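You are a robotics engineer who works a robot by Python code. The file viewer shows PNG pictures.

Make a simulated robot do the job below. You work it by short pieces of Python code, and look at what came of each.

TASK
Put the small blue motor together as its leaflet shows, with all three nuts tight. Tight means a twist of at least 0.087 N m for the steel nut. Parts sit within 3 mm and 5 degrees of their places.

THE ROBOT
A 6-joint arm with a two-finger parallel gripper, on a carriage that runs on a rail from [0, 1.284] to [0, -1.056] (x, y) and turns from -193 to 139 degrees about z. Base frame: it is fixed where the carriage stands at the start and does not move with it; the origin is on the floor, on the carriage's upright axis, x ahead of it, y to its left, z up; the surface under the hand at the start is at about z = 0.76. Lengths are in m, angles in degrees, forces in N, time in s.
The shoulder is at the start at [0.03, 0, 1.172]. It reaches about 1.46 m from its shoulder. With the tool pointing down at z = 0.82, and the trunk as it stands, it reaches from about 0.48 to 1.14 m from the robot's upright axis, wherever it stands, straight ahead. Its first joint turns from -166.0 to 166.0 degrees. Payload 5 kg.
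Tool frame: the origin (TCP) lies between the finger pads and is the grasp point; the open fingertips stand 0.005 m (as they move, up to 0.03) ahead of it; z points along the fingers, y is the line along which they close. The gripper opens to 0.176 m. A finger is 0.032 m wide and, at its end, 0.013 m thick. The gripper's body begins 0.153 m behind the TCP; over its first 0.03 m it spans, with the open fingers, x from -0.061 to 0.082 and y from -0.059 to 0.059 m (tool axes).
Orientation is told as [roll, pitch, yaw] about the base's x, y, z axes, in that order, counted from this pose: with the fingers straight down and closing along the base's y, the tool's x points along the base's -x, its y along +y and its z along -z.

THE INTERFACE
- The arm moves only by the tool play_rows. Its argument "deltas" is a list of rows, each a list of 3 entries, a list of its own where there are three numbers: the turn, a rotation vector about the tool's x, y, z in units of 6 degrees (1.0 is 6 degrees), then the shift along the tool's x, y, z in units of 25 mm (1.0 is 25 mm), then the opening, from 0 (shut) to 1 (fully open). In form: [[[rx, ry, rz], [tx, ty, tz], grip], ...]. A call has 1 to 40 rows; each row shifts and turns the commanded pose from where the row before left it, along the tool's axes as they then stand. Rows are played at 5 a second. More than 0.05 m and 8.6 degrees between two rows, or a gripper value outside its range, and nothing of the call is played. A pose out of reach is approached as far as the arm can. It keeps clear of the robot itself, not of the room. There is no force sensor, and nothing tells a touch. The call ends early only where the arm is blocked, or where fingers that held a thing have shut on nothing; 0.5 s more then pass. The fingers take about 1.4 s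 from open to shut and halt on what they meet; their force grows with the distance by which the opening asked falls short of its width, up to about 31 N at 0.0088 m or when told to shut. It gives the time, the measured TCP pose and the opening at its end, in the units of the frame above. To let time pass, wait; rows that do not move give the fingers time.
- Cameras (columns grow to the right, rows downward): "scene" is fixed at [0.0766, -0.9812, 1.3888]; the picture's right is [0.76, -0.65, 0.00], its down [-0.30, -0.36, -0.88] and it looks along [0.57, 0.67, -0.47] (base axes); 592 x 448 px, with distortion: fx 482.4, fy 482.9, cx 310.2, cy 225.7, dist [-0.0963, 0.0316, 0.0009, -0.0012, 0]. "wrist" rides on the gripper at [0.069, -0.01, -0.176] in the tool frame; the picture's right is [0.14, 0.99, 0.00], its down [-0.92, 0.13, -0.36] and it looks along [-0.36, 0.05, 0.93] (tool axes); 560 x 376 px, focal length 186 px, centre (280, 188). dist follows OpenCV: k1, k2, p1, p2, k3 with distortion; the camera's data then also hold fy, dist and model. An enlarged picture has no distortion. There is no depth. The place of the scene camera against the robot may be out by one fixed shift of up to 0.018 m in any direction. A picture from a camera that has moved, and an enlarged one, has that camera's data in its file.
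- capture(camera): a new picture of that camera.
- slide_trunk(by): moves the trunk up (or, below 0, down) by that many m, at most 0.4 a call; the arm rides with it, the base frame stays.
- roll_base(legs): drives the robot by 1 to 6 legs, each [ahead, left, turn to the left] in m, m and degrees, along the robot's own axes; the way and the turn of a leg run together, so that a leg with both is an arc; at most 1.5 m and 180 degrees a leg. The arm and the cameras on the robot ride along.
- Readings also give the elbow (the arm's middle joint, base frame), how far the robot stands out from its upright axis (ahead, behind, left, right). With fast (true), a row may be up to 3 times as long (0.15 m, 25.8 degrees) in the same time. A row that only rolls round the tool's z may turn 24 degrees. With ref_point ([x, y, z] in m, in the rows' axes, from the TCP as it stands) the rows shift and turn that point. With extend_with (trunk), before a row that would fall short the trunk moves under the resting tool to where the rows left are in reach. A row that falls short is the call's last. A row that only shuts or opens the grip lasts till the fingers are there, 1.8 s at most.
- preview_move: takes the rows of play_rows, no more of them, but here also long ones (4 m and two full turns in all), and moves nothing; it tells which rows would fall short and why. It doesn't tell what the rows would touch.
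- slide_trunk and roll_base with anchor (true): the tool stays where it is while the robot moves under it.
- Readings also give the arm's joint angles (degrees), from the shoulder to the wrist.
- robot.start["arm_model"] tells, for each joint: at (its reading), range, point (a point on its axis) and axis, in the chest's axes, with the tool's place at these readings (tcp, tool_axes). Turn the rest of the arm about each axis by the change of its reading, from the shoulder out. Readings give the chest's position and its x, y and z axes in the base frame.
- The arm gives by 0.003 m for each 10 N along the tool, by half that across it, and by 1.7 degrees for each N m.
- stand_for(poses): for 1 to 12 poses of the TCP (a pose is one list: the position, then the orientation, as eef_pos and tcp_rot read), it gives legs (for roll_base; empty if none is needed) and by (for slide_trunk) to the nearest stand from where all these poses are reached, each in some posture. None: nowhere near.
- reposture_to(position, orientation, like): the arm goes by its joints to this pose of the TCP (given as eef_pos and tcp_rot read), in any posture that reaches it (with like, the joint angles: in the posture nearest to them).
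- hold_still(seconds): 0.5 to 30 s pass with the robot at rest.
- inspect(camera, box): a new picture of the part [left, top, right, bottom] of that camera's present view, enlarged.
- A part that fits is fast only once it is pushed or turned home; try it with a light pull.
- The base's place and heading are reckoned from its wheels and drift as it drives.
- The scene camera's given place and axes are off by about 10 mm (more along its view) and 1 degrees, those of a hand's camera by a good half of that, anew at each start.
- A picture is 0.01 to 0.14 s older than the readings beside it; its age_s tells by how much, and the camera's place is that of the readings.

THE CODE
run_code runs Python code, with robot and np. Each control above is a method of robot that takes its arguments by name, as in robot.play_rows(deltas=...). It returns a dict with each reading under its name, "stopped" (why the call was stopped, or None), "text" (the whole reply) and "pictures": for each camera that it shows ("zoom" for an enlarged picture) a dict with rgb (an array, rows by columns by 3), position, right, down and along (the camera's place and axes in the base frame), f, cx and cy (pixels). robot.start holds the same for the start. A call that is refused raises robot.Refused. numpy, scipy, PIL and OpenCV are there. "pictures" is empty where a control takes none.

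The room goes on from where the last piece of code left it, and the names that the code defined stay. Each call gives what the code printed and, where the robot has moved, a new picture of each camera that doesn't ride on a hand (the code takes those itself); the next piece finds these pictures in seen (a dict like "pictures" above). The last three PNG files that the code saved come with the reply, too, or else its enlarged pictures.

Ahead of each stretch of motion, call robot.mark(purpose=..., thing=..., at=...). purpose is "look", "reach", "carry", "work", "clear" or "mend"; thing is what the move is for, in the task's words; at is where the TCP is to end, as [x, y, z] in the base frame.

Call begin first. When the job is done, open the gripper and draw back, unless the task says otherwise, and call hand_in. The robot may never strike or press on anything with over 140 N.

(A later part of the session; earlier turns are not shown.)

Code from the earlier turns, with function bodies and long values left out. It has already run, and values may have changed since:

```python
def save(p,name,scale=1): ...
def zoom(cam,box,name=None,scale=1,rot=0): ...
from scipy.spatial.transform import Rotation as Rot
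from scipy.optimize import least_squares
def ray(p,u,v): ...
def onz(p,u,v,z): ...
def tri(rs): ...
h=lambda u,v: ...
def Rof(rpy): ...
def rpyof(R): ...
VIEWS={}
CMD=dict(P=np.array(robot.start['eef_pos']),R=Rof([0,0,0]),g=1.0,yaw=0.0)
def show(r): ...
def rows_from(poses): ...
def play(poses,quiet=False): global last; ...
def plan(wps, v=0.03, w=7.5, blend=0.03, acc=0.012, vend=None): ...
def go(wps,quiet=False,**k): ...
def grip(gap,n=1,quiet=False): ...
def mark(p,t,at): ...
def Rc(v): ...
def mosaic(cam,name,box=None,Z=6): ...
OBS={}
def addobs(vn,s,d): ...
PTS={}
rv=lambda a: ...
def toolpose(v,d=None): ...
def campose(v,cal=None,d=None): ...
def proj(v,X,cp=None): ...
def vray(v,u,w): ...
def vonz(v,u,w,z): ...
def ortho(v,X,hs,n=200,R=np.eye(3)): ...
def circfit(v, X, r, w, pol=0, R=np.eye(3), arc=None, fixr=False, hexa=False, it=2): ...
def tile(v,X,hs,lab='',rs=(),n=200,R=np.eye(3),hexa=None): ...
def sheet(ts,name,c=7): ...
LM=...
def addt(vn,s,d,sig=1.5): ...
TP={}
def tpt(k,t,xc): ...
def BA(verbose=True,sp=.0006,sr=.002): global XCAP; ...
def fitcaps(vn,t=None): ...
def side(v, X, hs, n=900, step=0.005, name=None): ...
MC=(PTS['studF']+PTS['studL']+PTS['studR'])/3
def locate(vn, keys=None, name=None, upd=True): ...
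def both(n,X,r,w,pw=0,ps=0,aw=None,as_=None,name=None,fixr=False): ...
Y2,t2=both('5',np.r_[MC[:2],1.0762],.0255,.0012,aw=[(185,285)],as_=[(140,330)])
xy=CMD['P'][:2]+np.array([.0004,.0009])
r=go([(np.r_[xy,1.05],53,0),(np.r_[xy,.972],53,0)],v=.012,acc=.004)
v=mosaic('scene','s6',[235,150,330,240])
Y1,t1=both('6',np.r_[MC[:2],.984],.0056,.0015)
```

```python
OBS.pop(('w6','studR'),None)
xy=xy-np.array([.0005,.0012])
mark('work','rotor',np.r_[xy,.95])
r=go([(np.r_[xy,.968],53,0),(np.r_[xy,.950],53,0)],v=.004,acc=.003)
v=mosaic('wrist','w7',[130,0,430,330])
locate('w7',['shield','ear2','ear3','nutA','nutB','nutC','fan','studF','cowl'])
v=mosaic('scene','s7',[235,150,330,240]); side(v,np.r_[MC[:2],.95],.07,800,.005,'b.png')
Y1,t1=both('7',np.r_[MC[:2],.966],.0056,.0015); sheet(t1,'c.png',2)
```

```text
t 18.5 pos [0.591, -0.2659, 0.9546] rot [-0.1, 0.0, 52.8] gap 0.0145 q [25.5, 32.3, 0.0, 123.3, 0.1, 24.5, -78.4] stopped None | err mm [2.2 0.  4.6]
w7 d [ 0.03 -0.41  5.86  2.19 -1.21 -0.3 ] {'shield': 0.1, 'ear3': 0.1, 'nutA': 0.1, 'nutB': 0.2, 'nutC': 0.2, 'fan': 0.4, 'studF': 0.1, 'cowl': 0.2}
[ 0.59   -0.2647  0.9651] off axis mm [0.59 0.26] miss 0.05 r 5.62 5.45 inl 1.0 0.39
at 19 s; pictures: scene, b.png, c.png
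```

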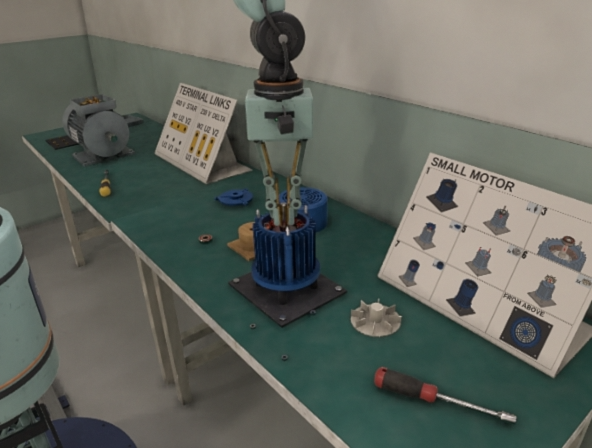

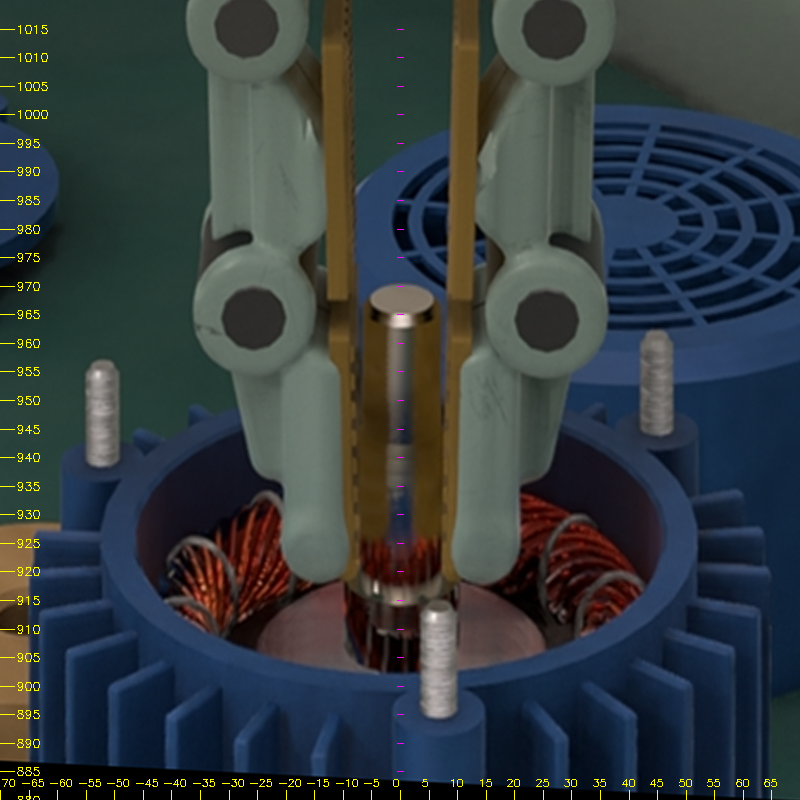

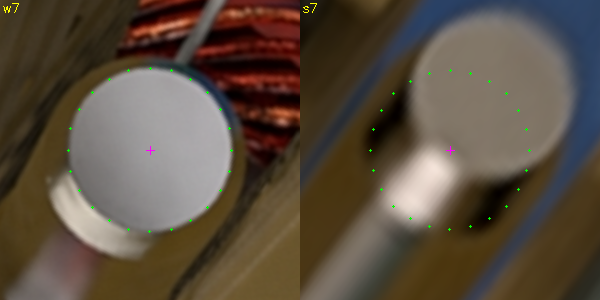

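```python
VIEWS['w7']['pw']=.1; VIEWS['w6']['pw']=.6; VIEWS['w5']['pw']=.6
Y1,t1=both('7',np.r_[MC[:2],.9672],.0055,.0008)
def onaxis(vn,z,r,w,pol,arc):
    v=VIEWS[vn]; f=circfit(v,np.r_[MC[:2],z],r,w,pol,arc=arc); Y,e=tri([vray(v,*f['uv']),(MC,np.array([0,0,1.]))])
    o=campose(v)[0]; print(vn,z,'->',round(Y[2],4),'r',round(f['r']*1e3*(o[2]-Y[2])/(o[2]-z),2),float(e[0]),round(f['inl'],2)); return tile(v,f['X'],.035,vn,[f['r']],300)
ts=[onaxis('w2',.83,.0245,.0012,-1,[(-60,120)]),onaxis('w3',.83,.0245,.0012,-1,[(-120,30)]),onaxis('w2',.819,.0176,.001,0,[(-60,120)]),onaxis('w3',.819,.0176,.001,0,[(-110,20)]),
onaxis('w2',.845,.0285,.0012,1,[(-50,100)]),onaxis('w3',.845,.0285,.0012,1,[(-110,20)]),onaxis('w2',.9,.0282,.0012,1,[(-70,140)]),onaxis('w3',.9,.0282,.0012,1,[(-160,60)])]
sheet(ts,'a.png',4)
# the bearing
LM['bear']=(.0152,.0015,(-1,1,0))
X=tri([vray(VIEWS['s0'],121,376),vray(VIEWS['w5'],731/.6,688/.6),vray(VIEWS['w6'],791/.6,909/.6)])[0]; print(X); ts=[]
for vn in('s0','w5','w6','w1'):
    f=circfit(VIEWS[vn],X,*LM['bear']); OBS[vn,'bear']=(*f['uv'],.7); ts.append(tile(VIEWS[vn],f['X'],.025,f"{f['r']*1e3:.2f} {f['inl']:.2f}",[f['r']],300))
sheet(ts,'b.png',4); BA()
```

```text
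[ 0.5894 -0.2657  0.968 ] off axis mm [-0.07 -0.78] miss 0.05 r 5.58 5.57 inl 1.0 0.81
w2 0.83 -> 0.8311 r 24.24 0.0 0.91
w3 0.83 -> 0.8316 r 24.12 0.0 1.0
w2 0.819 -> 0.8176 r 18.06 0.06 0.69
w3 0.819 -> 0.8196 r 17.65 0.02 0.92
w2 0.845 -> 0.8448 r 27.34 0.04 0.88
w3 0.845 -> 0.8439 r 27.66 0.01 0.91
w2 0.9 -> 0.8942 r 28.99 0.02 0.53
w3 0.9 -> 0.8986 r 27.57 0.02 1.0
[0.5583 0.0422 0.7709]
cost 53.38549955540567 231 [0.0169 0.0154] {'1': array([ 0.0753, -0.0708,  0.0741, -0.0206,  0.0566,  0.0241]), '2': array([ 0.0551, -0.0658,  0.0538, -0.0157,  0.0362,  0.0288]), '3': array([ 0.0439, -0.0652,  0.0427, -0.015 ,  0.0249,  0.0298])}
ct [ 0.224   4.2078 -0.0009] +- [0.2926 0.101  0.2   ]
cr [ 1.5015 -0.7401  4.106 ] +- [0.5252 0.9424 0.4448]
st [-8.7454  5.7072 -6.4184] +- [0.9517 1.1489 0.8222]
sr [7.9338 8.4765 7.0172] +- [0.7593 0.9228 0.8879]
w0 [-0.36 -0.87  0.01 -0.15 -1.74  1.55]
w1 [ 0.36  1.05 -1.28 -1.33 -1.48 -2.96]
w2 [ 1.01  1.28  0.44 -1.32  1.78  5.4 ]
w3 [-0.37 -0.43  0.83  1.4   0.51 -1.29]
w4 [-0.43 -0.64 -0.1  -1.8   0.43 -1.91]
w5 [-0.09 -0.09  0.79  1.7   0.97 -0.1 ]
w6 [ 0.06  0.08 -1.52  1.88  0.37 -0.03]
w7 [ 0.27  0.03  5.86  2.31 -1.57 -0.01]
bear [0.5596 0.0441 0.7699] [0.5 0.9 1. ] {}
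bolt1 [ 0.5135 -0.3509  0.7725] [0.4 0.4 0.8] {}
bolt2 [ 0.5133 -0.1784  0.7726] [0.4 0.5 0.8] {}
bolt3 [ 0.6662 -0.3507  0.7725] [0.5 0.5 0.8] {}
cowl [ 0.8179 -0.0421  0.8382] [0.8 0.8 0.9] {}
ear1 [0.7096 0.2418 0.7716] [0.8 1.3 1.1] {}
ear2 [0.8103 0.235  0.7716] [0.9 1.3 1.1] {}
ear3 [0.7542 0.1511 0.7716] [0.8 1.1 1.1] {}
fan [ 0.6579 -0.4694  0.7931] [0.5 0.5 0.7] {}
nutA [ 0.4516 -0.4364  0.7637] [0.4 0.5 0.8] {}
nutB [ 0.4577 -0.3252  0.7637] [0.4 0.4 0.8] {}
nutC [ 0.5755 -0.3704  0.7637] [0.4 0.4 0.8] {}
rim [ 0.5896 -0.2645  0.9269] [0.4 0.4 0.6] {}
shaft [ 0.5394 -0.1173  0.9497] [0.4 0.5 0.6] {}
shield [0.7581 0.2094 0.7816] [0.8 1.3 1.1] {}
studF [ 0.5605 -0.315   0.9448] [0.3 0.4 0.6] {}
studL [ 0.5605 -0.2142  0.9447] [0.4 0.4 0.6] {}
studR [ 0.648  -0.2644  0.9447] [0.4 0.4 0.6] {}
wood [ 0.6395 -0.0637  0.8115] [0.6 0.7 1.3] {}
at 19 s; pictures: a.png, b.png
```

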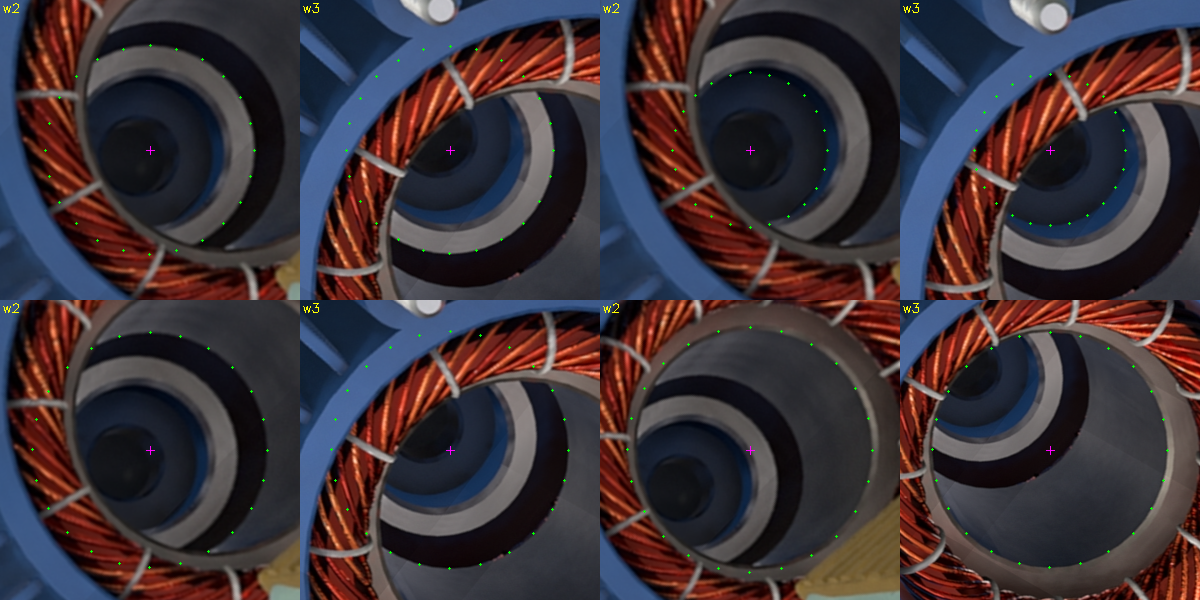

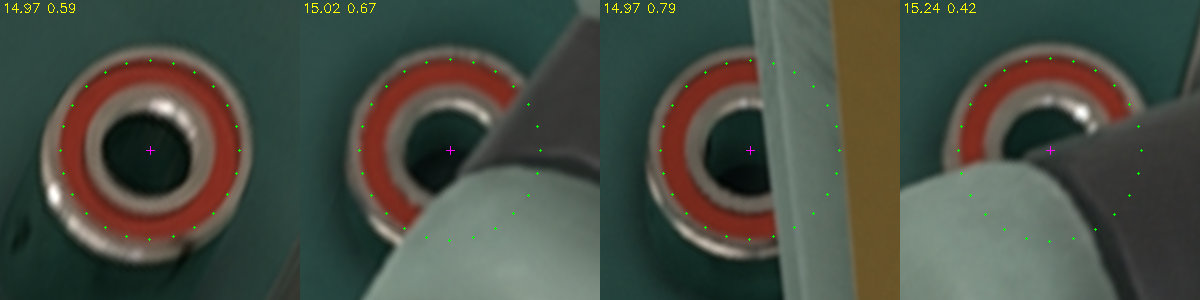

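```python
MC=(PTS['studF']+PTS['studL']+PTS['studR'])/3
AM=robot.start['arm_model']
def fk(q,ch=1.1726):
    P=np.array(AM['tcp']);R=np.array(AM['tool_axes']).T
    for i in range(6,-1,-1):
        if i==2: continue
        Q=rv(np.array(AM['axis'][i])*np.radians(q[i]-AM['at'][i])); p=np.array(AM['point'][i]); P=p+Q@(P-p); R=Q@R
    return P+[0,0,ch],R
def ik(P,yaw,ch=1.1726):
    def f(x):
        p,R=fk([x[0],x[1],0,x[2],0,x[3],x[4]],ch); return np.r_[p-P,Rot.from_matrix(R@Rof([0,0,yaw]).T).as_rotvec()]
    return np.round(least_squares(f,[20,30,120,30,-yaw-20]).x,1)
for k in('bear','shield','nutA','nutB','nutC','fan','cowl'): print(k,ik(np.r_[PTS[k][:2],.79],53),ik(np.r_[PTS[k][:2],.79],53,1.0426))
print(ik(np.r_[MC[:2],1.08],53,1.0426))
```

```text
bear [ -4.8  45.7 135.5  -1.2 -48.2] [ -4.8  31.8 135.   13.1 -48.2]
shield [-16.   51.6 106.   22.4 -37. ] [-16.   41.9 105.7  32.4 -37. ]
nutA [ 46.   46.8 126.1   7.  -99. ] [ 46.   34.7 125.7  19.6 -99. ]
nutB [ 37.2  45.7 134.8  -0.5 -90.2] [ 37.2  32.  134.3  13.6 -90.2]
nutC [ 34.2  48.1 119.4  12.5 -87.2] [ 34.2  37.  119.   24.  -87.2]
fan [ 36.8  52.7 102.2  25.  -89.8] [ 36.8  43.4 101.9  34.8 -89.8]
cowl [  3.1  53.  101.5  25.5 -56.1] [  3.1  43.7 101.1  35.2 -56.1]
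[ 25.3  15.3 111.3  53.4 -78.3]
at 19 s; pictures: none, as the robot has not moved
```

```python
mark('clear','rotor',np.r_[xy,1.02])
r=go([(np.r_[xy,.955],53,0.03)],quiet=True,acc=.003)
B=PTS['bear']
mark('reach','bearing',np.r_[B[:2],.791])
r=go([(np.r_[xy,1.03],53,0.035),(np.r_[B[0],B[1]-.02,1.02],53,.052),(np.r_[B[:2],.97],53,.052)])
last=r=robot.slide_trunk(by=-.13); CMD['P']=CMD['P']-[0,0,.13]; show(r); print(r['chest position'])
v=mosaic('wrist','w8',[100,0,430,330]); save(v,'a.png',.6)
locate('w8',['shield','ear1','ear2','ear3','wood','bear','cowl'],'c.png')
v=mosaic('scene','s8',[165,170,330,260]); save(v,'b.png',1.2)
P,R=toolpose(VIEWS['w8']); print(R.T@(B-P))
```

```text
t 23.1 pos [0.5606, 0.0445, 0.9684] rot [0.2, 0.0, 52.7] gap 0.052 q [-4.7, 27.0, 0.0, 133.7, 0.3, 19.5, -48.3] stopped None | err mm [ 1.   0.4 -1.6]
t 25.2 pos [0.5602, 0.0442, 0.8401] rot [0.2, -0.1, 52.8] gap 0.052 q [-4.6, 27.0, 0.0, 133.7, 0.5, 19.4, -48.6] stopped None | err mm [0.6 0.1 0.1]
[-0.0001, -0.0004, 1.0428]
w8 d [-0.43  1.32 -0.06  3.45  1.81 -0.93] {'shield': 0.1, 'ear1': 0.3, 'ear2': 0.2, 'ear3': 0.5, 'bear': 0.1}
[ 0.0009 -0.0014  0.0701]
at 25 s; pictures: scene, a.png, c.png, b.png
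```

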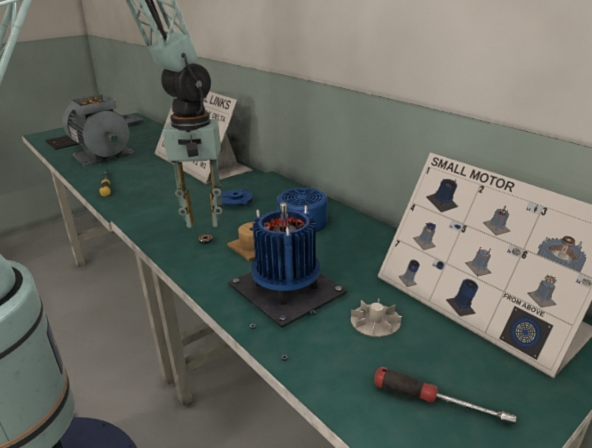

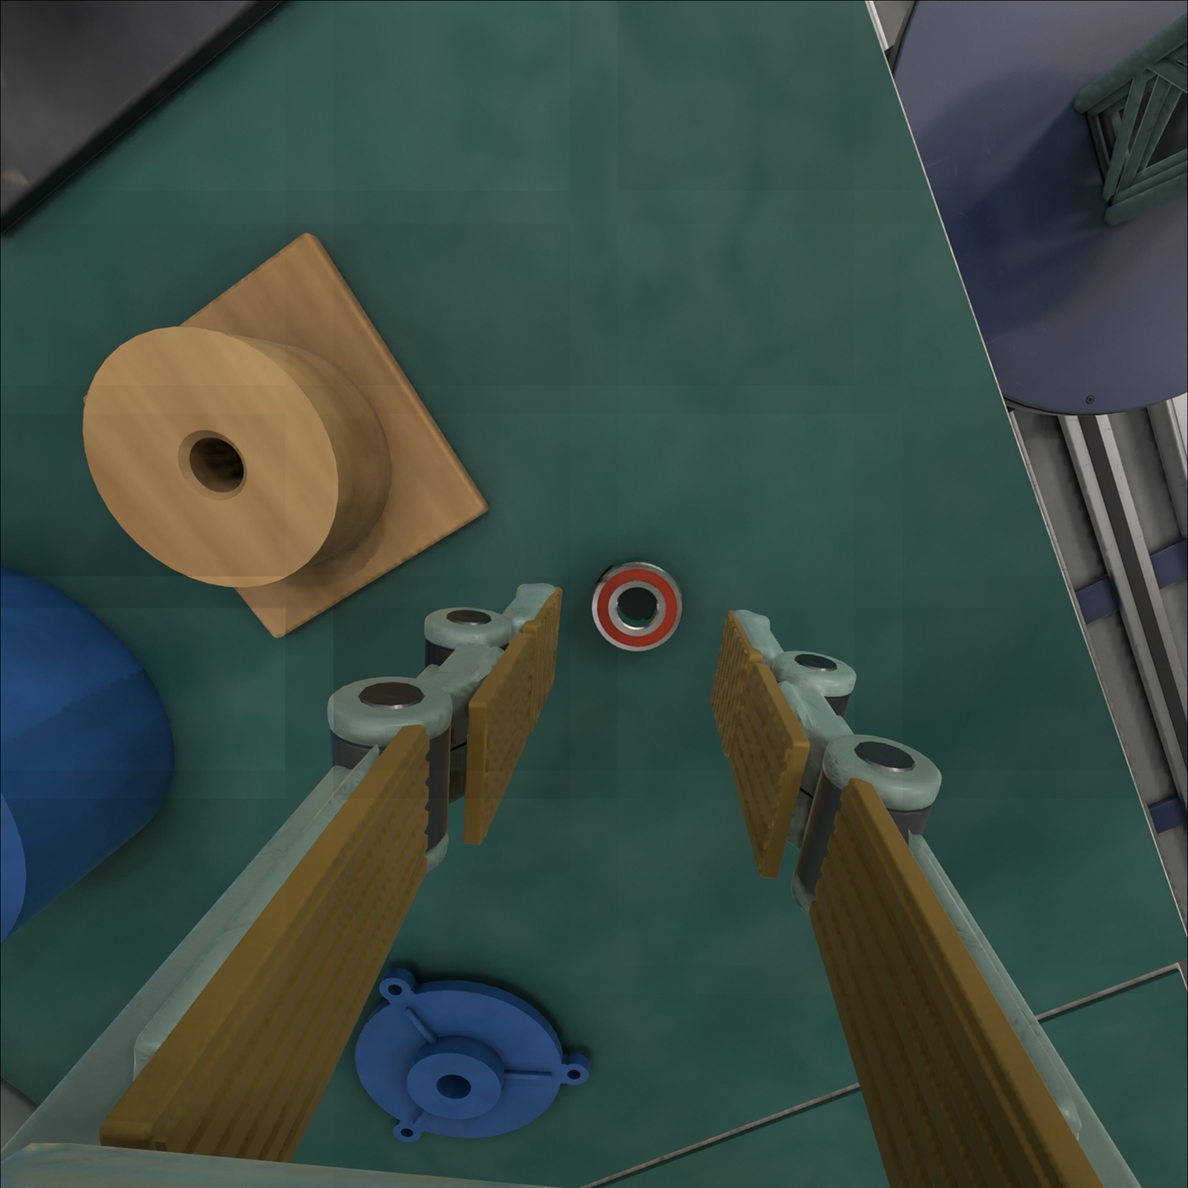

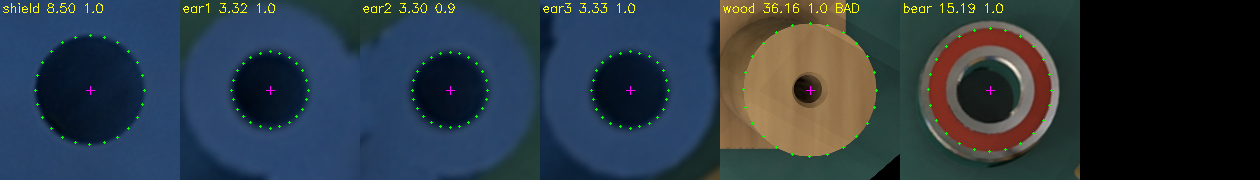

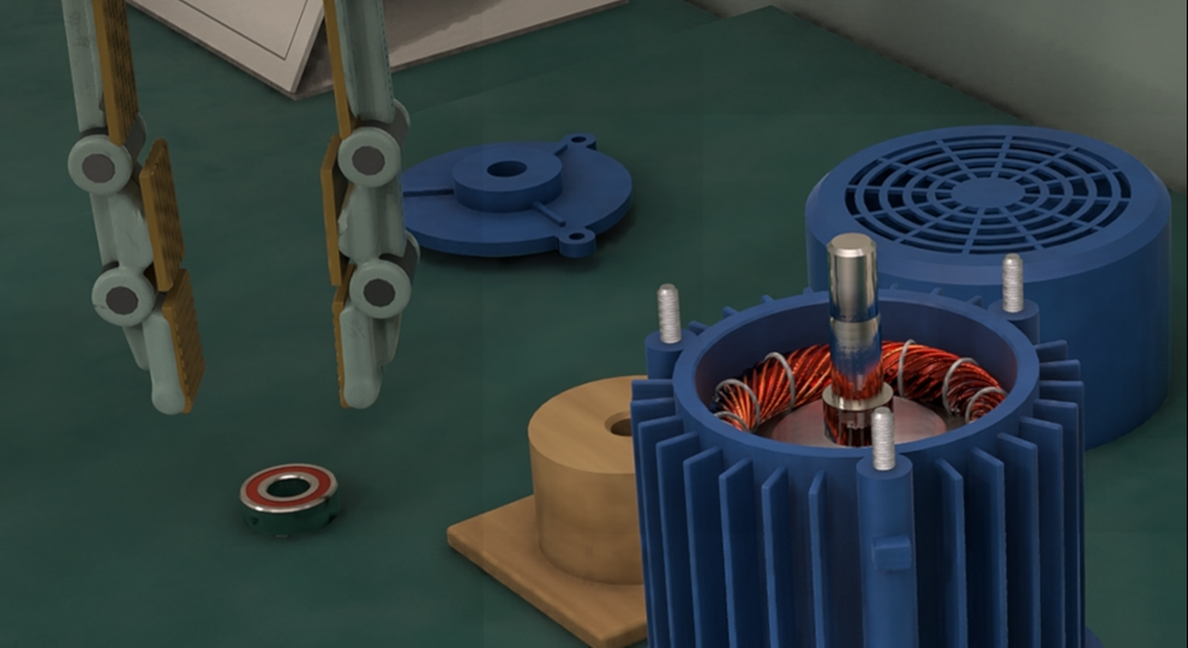

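```python
OBS.pop(('w3','wood'))
f=circfit(VIEWS['w8'],PTS['wood'],.0365,.003,(-1,0,0)); OBS['w8','wood']=(*f['uv'],.5)
PTS['wood']=tri([vray(VIEWS[n],*OBS[n,'wood'][:2]) for n in('w2','w8')])[0]; print(PTS['wood'])
addt('s8',1.2,dict(up=(97,167),lp=(122,300),um=(370,161),lm=(380,292))); fitcaps('s8')
addt('w8',.6,dict(lm=(468,617),lp=(815,662),um=(390,694),up=(884,756),fm=(562,589),fp=(729,611))); fitcaps('w8')
BA(False); print(VIEWS['w8']['d']*1e3,PTS['wood'],PTS['bear'],TP['8'])
B=PTS['bear']; MC=(PTS['studF']+PTS['studL']+PTS['studR'])/3
t=np.r_[B[:2]-VIEWS['w8']['d'][:2],B[2]-.011+.0298+.0022]
mark('reach','bearing',t)
r=go([(t,53,.046)],v=.015,acc=.006)
r=grip(0)
if .03<r['finger_gap']<.037:
    mark('carry','bearing',np.r_[MC[:2],.951])
    r=go([(np.r_[t[:2],.87],53,0),([.575,-.13,1.035],53,0),(np.r_[MC[:2],1.035],53,0),(np.r_[MC[:2],1.008],53,0)],blend=.05)
    v=mosaic('wrist','w9',[130,0,430,330]); save(v,'a.png',.6)
    locate('w9',['shield','ear2','ear3','nutA','nutB','nutC','fan','studF','cowl'])
    v=mosaic('scene','s9',[235,150,330,240]); side(v,np.r_[MC[:2],.97],.06,800,.005,'b.png')
    Y1,t1=both('9',np.r_[MC[:2],.987],.0152,.0018,(-1,1,0),(-1,1,0)); sheet(t1,'c.png',2)
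```

```text
[ 0.6396 -0.0638  0.8118]
[-0.402   0.5921 -0.1265  3.0452  0.3941 -1.5379] [ 0.6395 -0.0644  0.8123] [0.5596 0.0433 0.7705] [ 0.0454 -0.0653  0.0442 -0.0152  0.0265  0.0286]
t 26.6 pos [0.5615, 0.0439, 0.7908] rot [0.0, 0.1, 52.8] gap 0.0459 q [-4.8, 31.8, 0.0, 134.8, -0.7, 13.4, -47.3] stopped None | err mm [ 1.5  1.2 -0.7]
t 27.7 pos [0.5617, 0.0439, 0.7909] rot [0.0, 0.1, 52.8] gap 0.0349 q [-4.8, 31.7, 0.0, 134.9, -0.7, 13.3, -47.3] stopped None | err mm [ 1.7  1.2 -0.6]
t 31.6 pos [0.5909, -0.2657, 1.007] rot [-0.1, 0.2, 52.8] gap 0.0349 q [25.3, 19.2, 0.0, 116.0, -0.3, 44.7, -77.9] stopped None | err mm [ 1.2 -0.9 -1. ]
w9 d [ 0.29 -1.   -1.08 -2.61 -1.6  -2.18] {'shield': 0.1, 'ear2': 0.1, 'ear3': 0.2, 'nutA': 0.0, 'nutB': 0.1, 'nutC': 0.0, 'fan': 0.1, 'studF': 0.1, 'cowl': 0.2}
[ 0.5892 -0.2668  0.9865] off axis mm [-0.53 -1.98] miss 0.11 r 15.01 15.43 inl 1.0 0.37
at 32 s; pictures: scene, a.png, b.png, c.png
```

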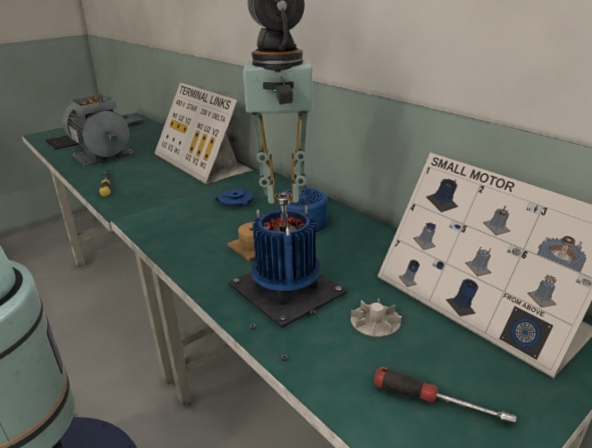

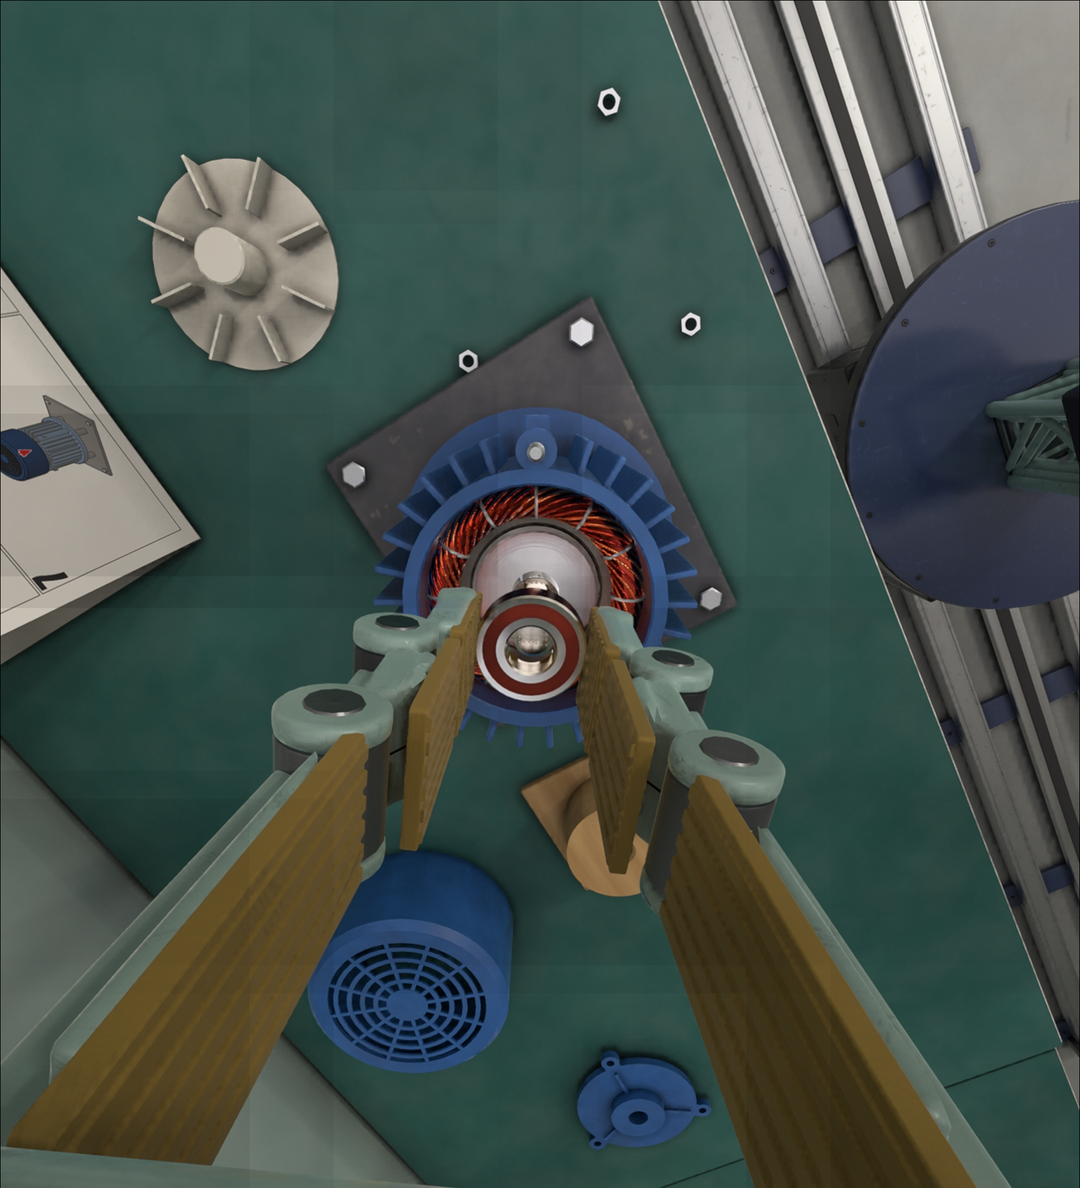

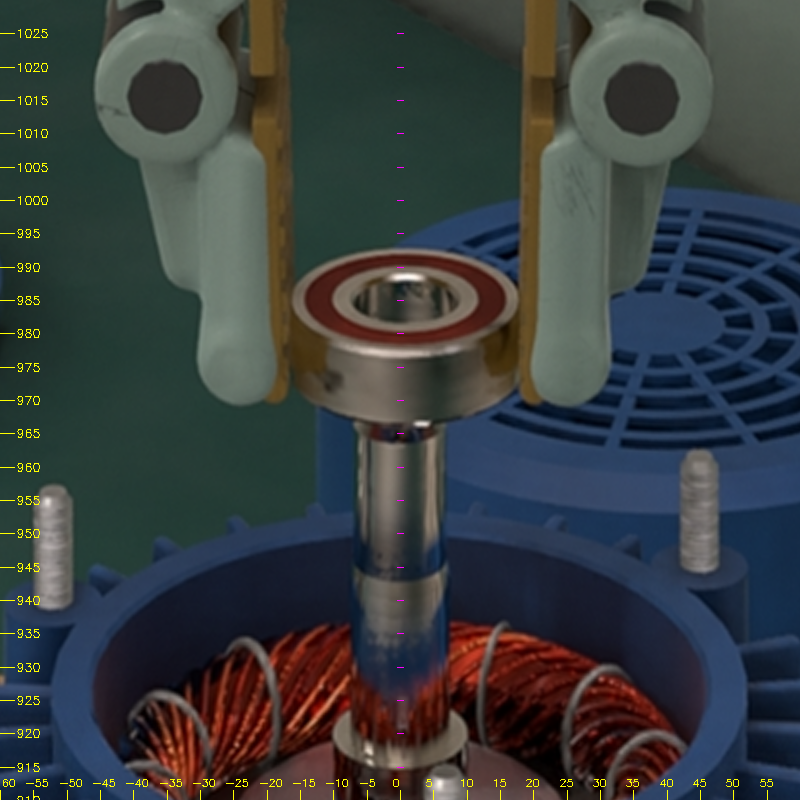

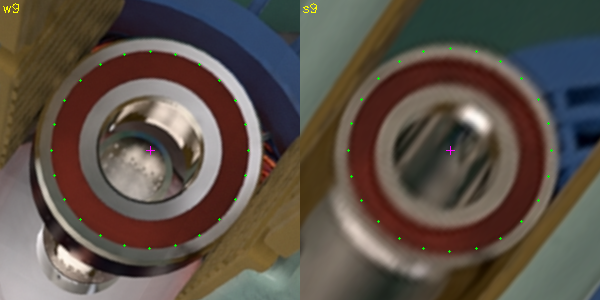

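```python
Y1,t1=both('9',Y1,.015,.0008,(-.3,1,0),(-.3,1,0))
f=circfit(VIEWS['s8'],np.r_[MC[:2],.968],.0055,.001); g=circfit(VIEWS['w9'],np.r_[MC[:2],.968],.0055,.0007,-1,arc=[(-20,140)],fixr=True)
S,e=tri([vray(VIEWS['s8'],*f['uv']),vray(VIEWS['w9'],*g['uv'])]); print(S,(S-MC)*1e3,e,f['inl'],g['inl'])
h_=circfit(VIEWS['w9'],np.r_[MC[:2],.906],.0255,.001,-1,arc=[(140,330)]); print((h_['X']-MC)*1e3,h_['r'],h_['inl'])
sheet(t1+[tile(VIEWS['s8'],f['X'],.01,'',[.0055],300),tile(VIEWS['w9'],g['X'],.01,'',[.0055],300)],'c.png',4)
```

```text
[ 0.5894 -0.2666  0.986 ] off axis mm [-0.34 -1.86] miss 0.01 r 15.05 15.05 inl 1.0 0.85
[ 0.5891 -0.2657  0.9686] [-0.6507 -0.9417 23.4717] [np.float64(0.01), np.float64(0.01)] 0.7207207207207207 0.7534246575342466
[ -0.2114  -0.1319 -39.1415] 0.025196507382096493 0.8297872340425532
at 32 s; pictures: c.png
```

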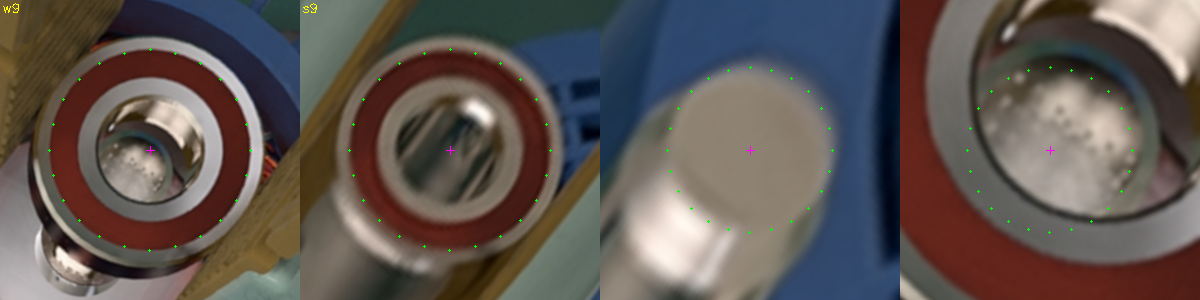

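```python
xy=CMD['P'][:2]+np.array([.00015,.0014])
KEYS=['shield','ear2','ear3','nutA','nutB','nutC','fan','studF','cowl']
def look(n,z=.95,hs=.06,keys=None,box=[130,0,430,330],X=None,sbox=[235,150,330,240]):
    v=mosaic('wrist','w'+n,box); save(v,'a.png',.6)
    locate('w'+n,keys or KEYS,upd=False)
    v=mosaic('scene','s'+n,sbox); side(v,np.r_[(MC if X is None else X)[:2],z],hs,800,.005,'b.png')
r=go([(np.r_[xy,1.004],53,0),(np.r_[xy,.985],53,0)],v=.003,acc=.002)
look('10'); Y1,t1=both('10',np.r_[MC[:2],.963],.015,.0015,(-.3,1,0),(-.3,1,0))
```

```text
t 33.6 pos [0.5905, -0.2638, 0.9832] rot [0.0, 0.1, 52.8] gap 0.0349 q [25.2, 20.5, 0.0, 117.3, -0.2, 42.0, -77.8] stopped None | err mm [ 0.6 -0.4 -1.8]
w10 d [-0.1  -0.46 -0.8  -1.51 -2.26 -2.71] {'shield': 0.2, 'ear2': 0.1, 'ear3': 0.2, 'nutA': 0.1, 'nutB': 0.1, 'nutC': 0.1, 'fan': 0.1, 'studF': 0.0, 'cowl': 0.1}
[ 0.5891 -0.2647  0.9633] off axis mm [-0.57  0.1 ] miss 0.03 r 15.12 15.08 inl 1.0 0.84
at 34 s; pictures: scene, a.png, b.png
```

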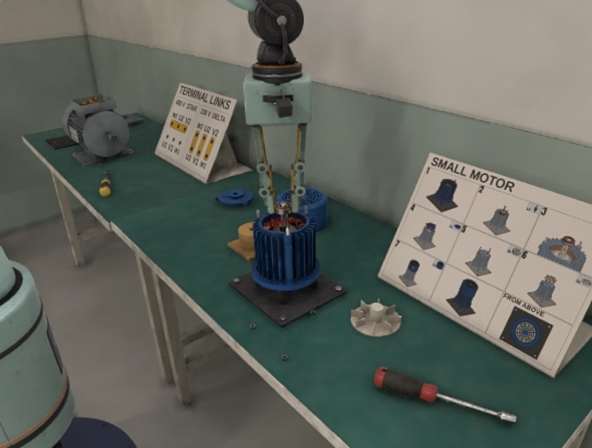

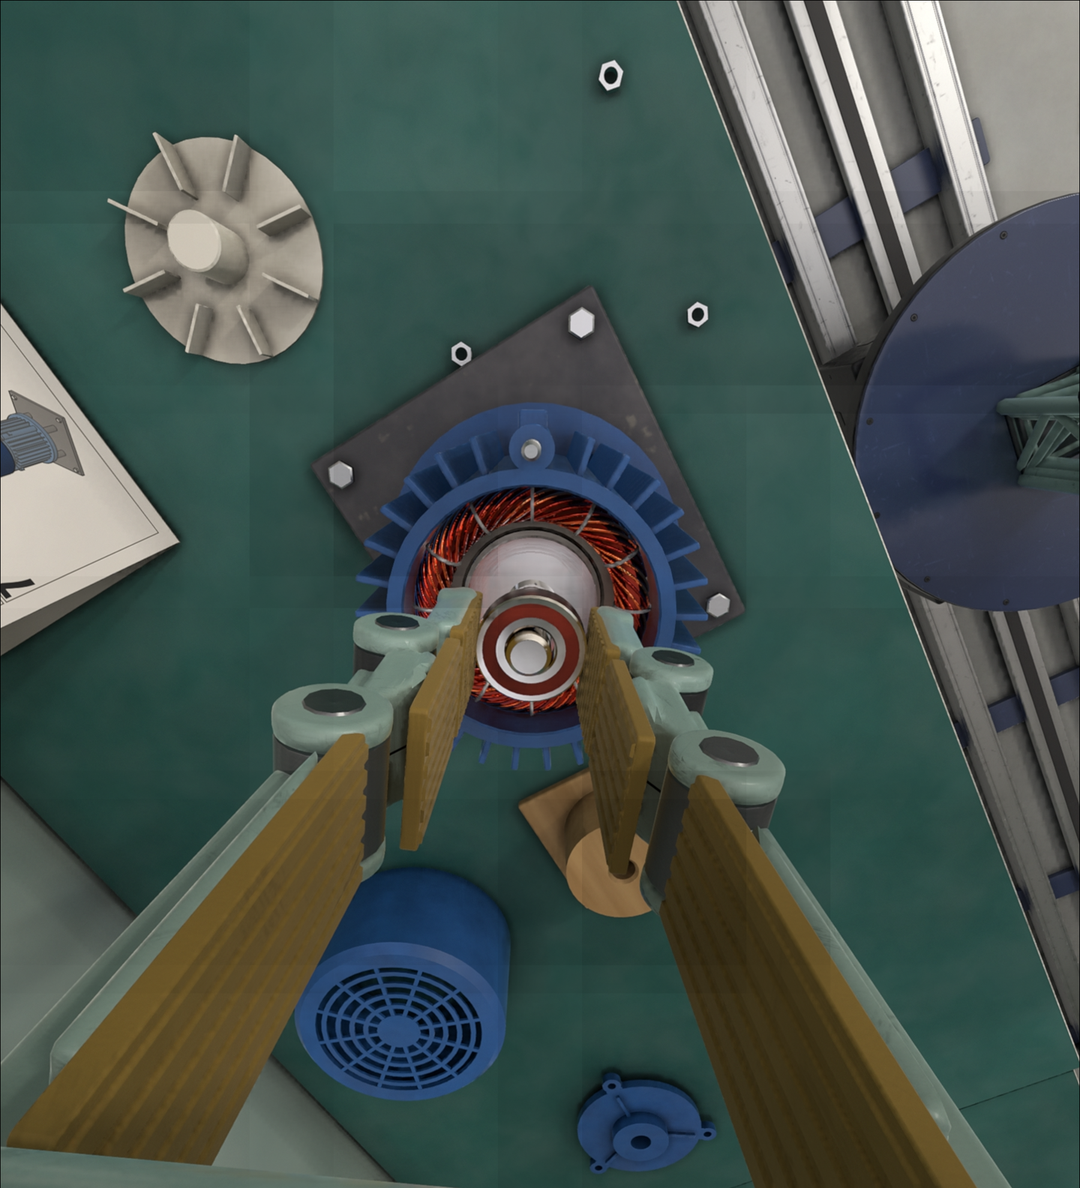

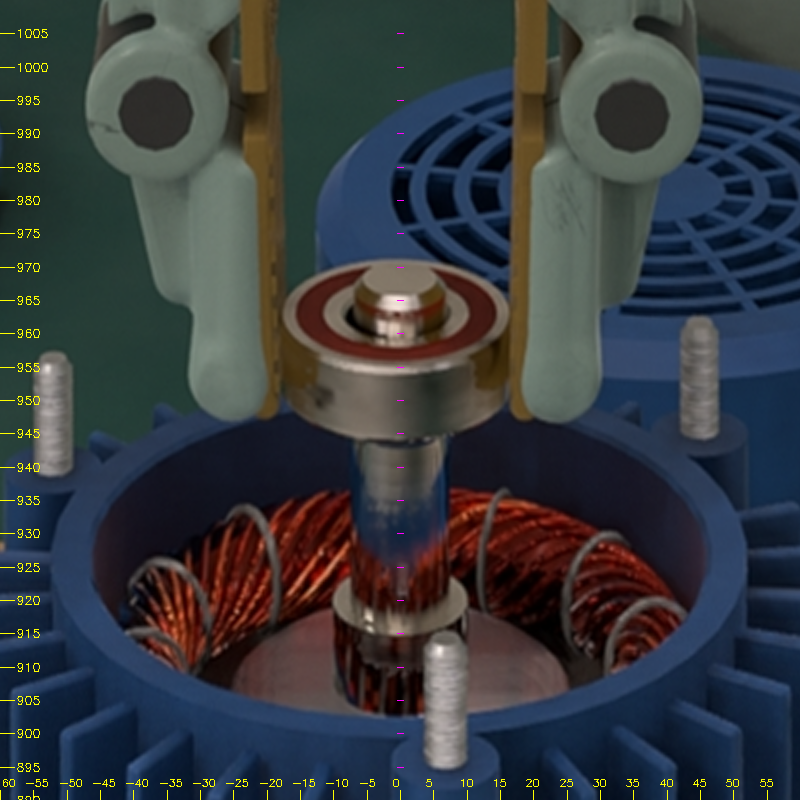

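```python
xy=xy+np.array([.0004,-.0002])
mark('work','bearing',np.r_[xy,.951])
r=go([(np.r_[xy,.982],53,0),(np.r_[xy,.946],53,0)],v=.004,acc=.002)
look('11'); P,R=toolpose(VIEWS['w11']); Y1,t1=both('11',np.r_[MC[:2],P[2]-.021],.015,.0015,(-.3,1,0),(-.3,1,0)); sheet(t1,'c.png',2)
```

```text
t 36.1 pos [0.592, -0.263, 0.95] rot [-0.1, 0.1, 52.8] gap 0.0349 q [25.1, 22.8, 0.0, 118.9, -0.2, 38.3, -77.8] stopped None | err mm [1.7 0.6 4. ]
w11 d [-0.01 -0.4   5.8  -2.02 -2.68 -2.72] {'shield': 0.1, 'ear3': 0.1, 'nutA': 0.1, 'nutB': 0.2, 'nutC': 0.0, 'fan': 0.0, 'studF': 0.1, 'cowl': 0.1}
[ 0.5897 -0.2648  0.9311] off axis mm [-0.06 -0.04] miss 0.02 r 15.11 15.08 inl 0.98 0.8
at 36 s; pictures: scene, a.png, b.png, c.png
```

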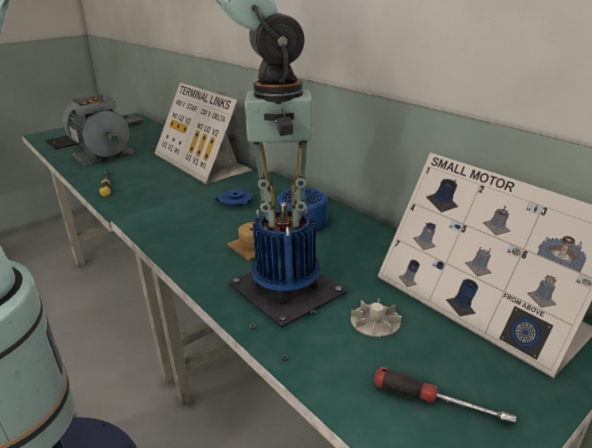

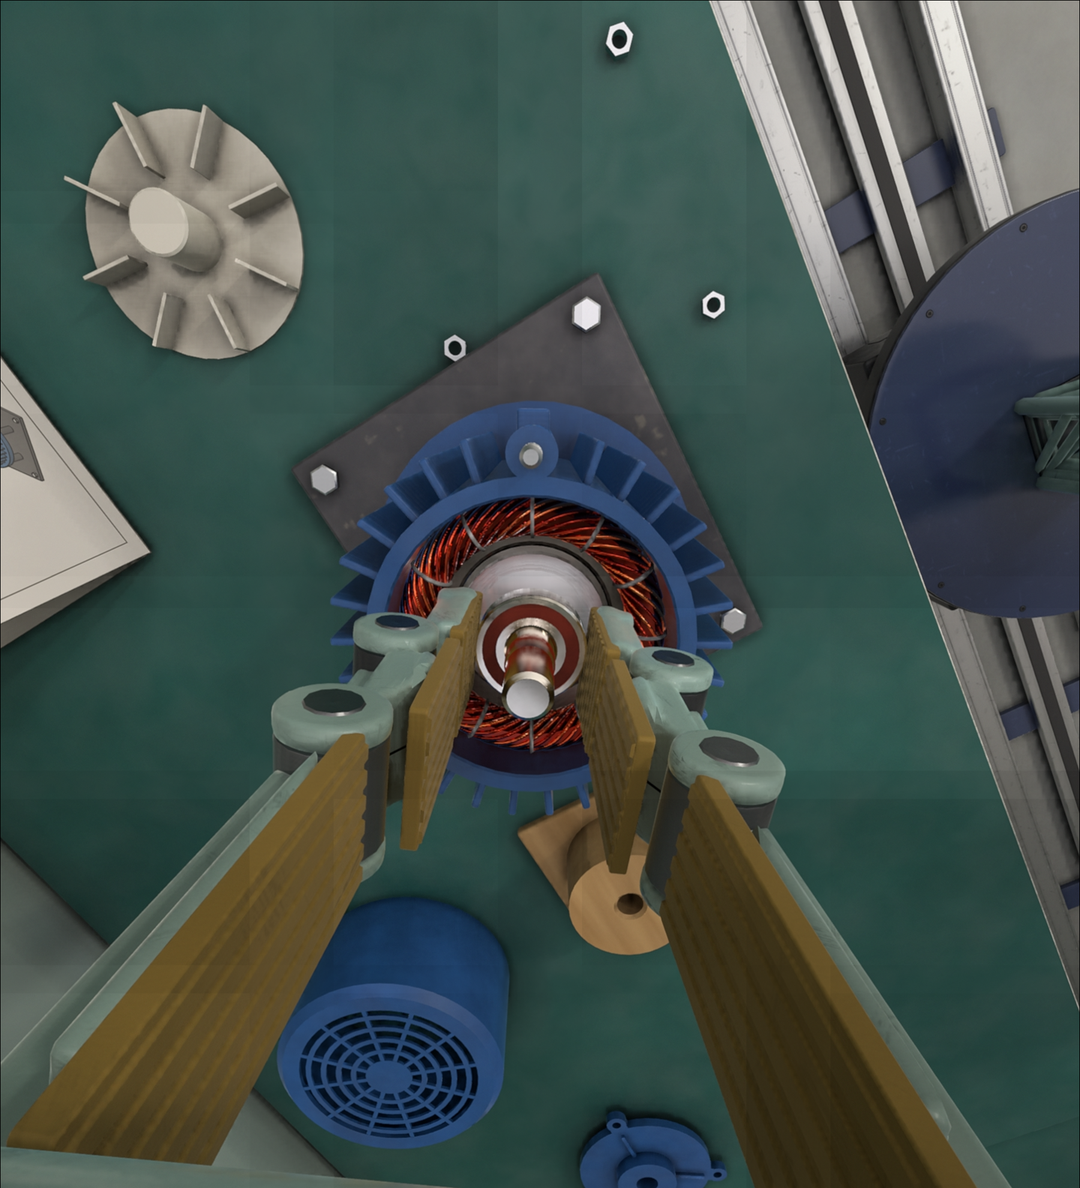

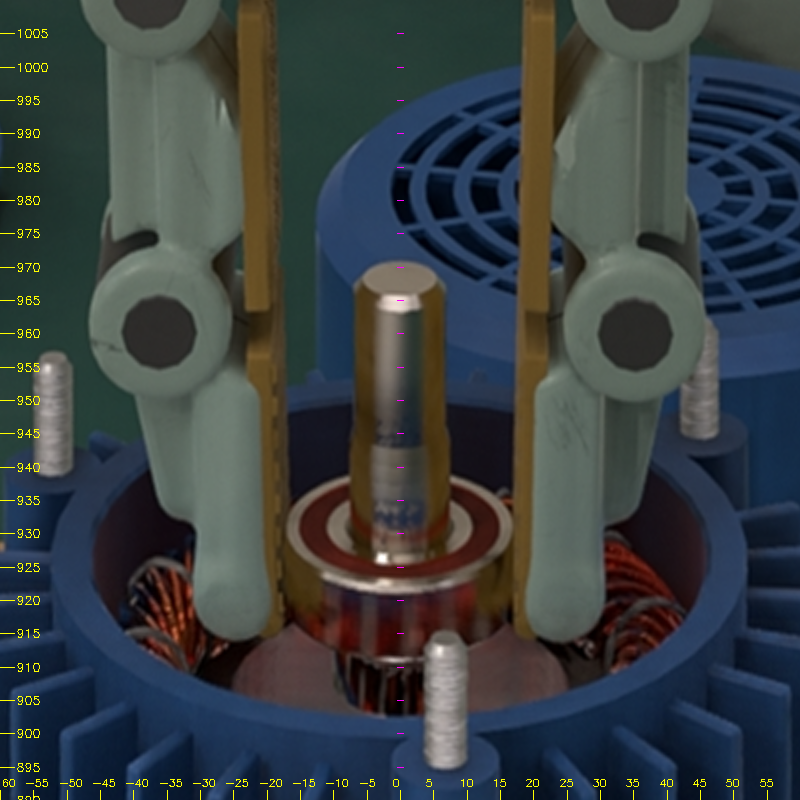

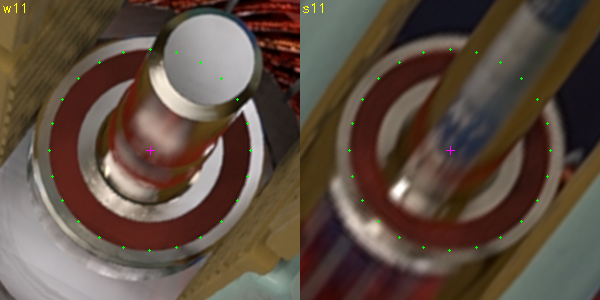

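```python
r=go([(np.r_[xy,.9542],53,0)],v=.004,acc=.002)
look('12'); P,R=toolpose(VIEWS['w12']); Y1,t1=both('12',np.r_[MC[:2],P[2]-.021],.015,.0015,(-.3,1,0),(-.3,1,0))
Y2,t2=both('12',np.r_[MC[:2],.9685],.0055,.001); sheet(t1+t2,'c.png',4)
```

```text
t 37.2 pos [0.5912, -0.2634, 0.9531] rot [-0.1, 0.0, 52.8] gap 0.0349 q [25.1, 22.5, 0.0, 119.0, -0.2, 38.3, -77.8] stopped None | err mm [ 0.9  0.2 -1.1]
w12 d [-0.04  0.09 -0.62 -2.36 -4.39 -2.37] {'shield': 0.1, 'ear3': 0.1, 'nutA': 0.1, 'nutB': 0.1, 'nutC': 0.1, 'fan': 0.1, 'studF': 0.1, 'cowl': 0.1}
[ 0.5897 -0.2643  0.933 ] off axis mm [-0.06  0.44] miss 0.05 r 15.13 15.12 inl 0.99 0.82
[ 0.5897 -0.2645  0.9682] off axis mm [-0.02  0.23] miss 0.03 r 5.53 5.55 inl 0.99 0.77
at 37 s; pictures: scene, a.png, b.png, c.png
```

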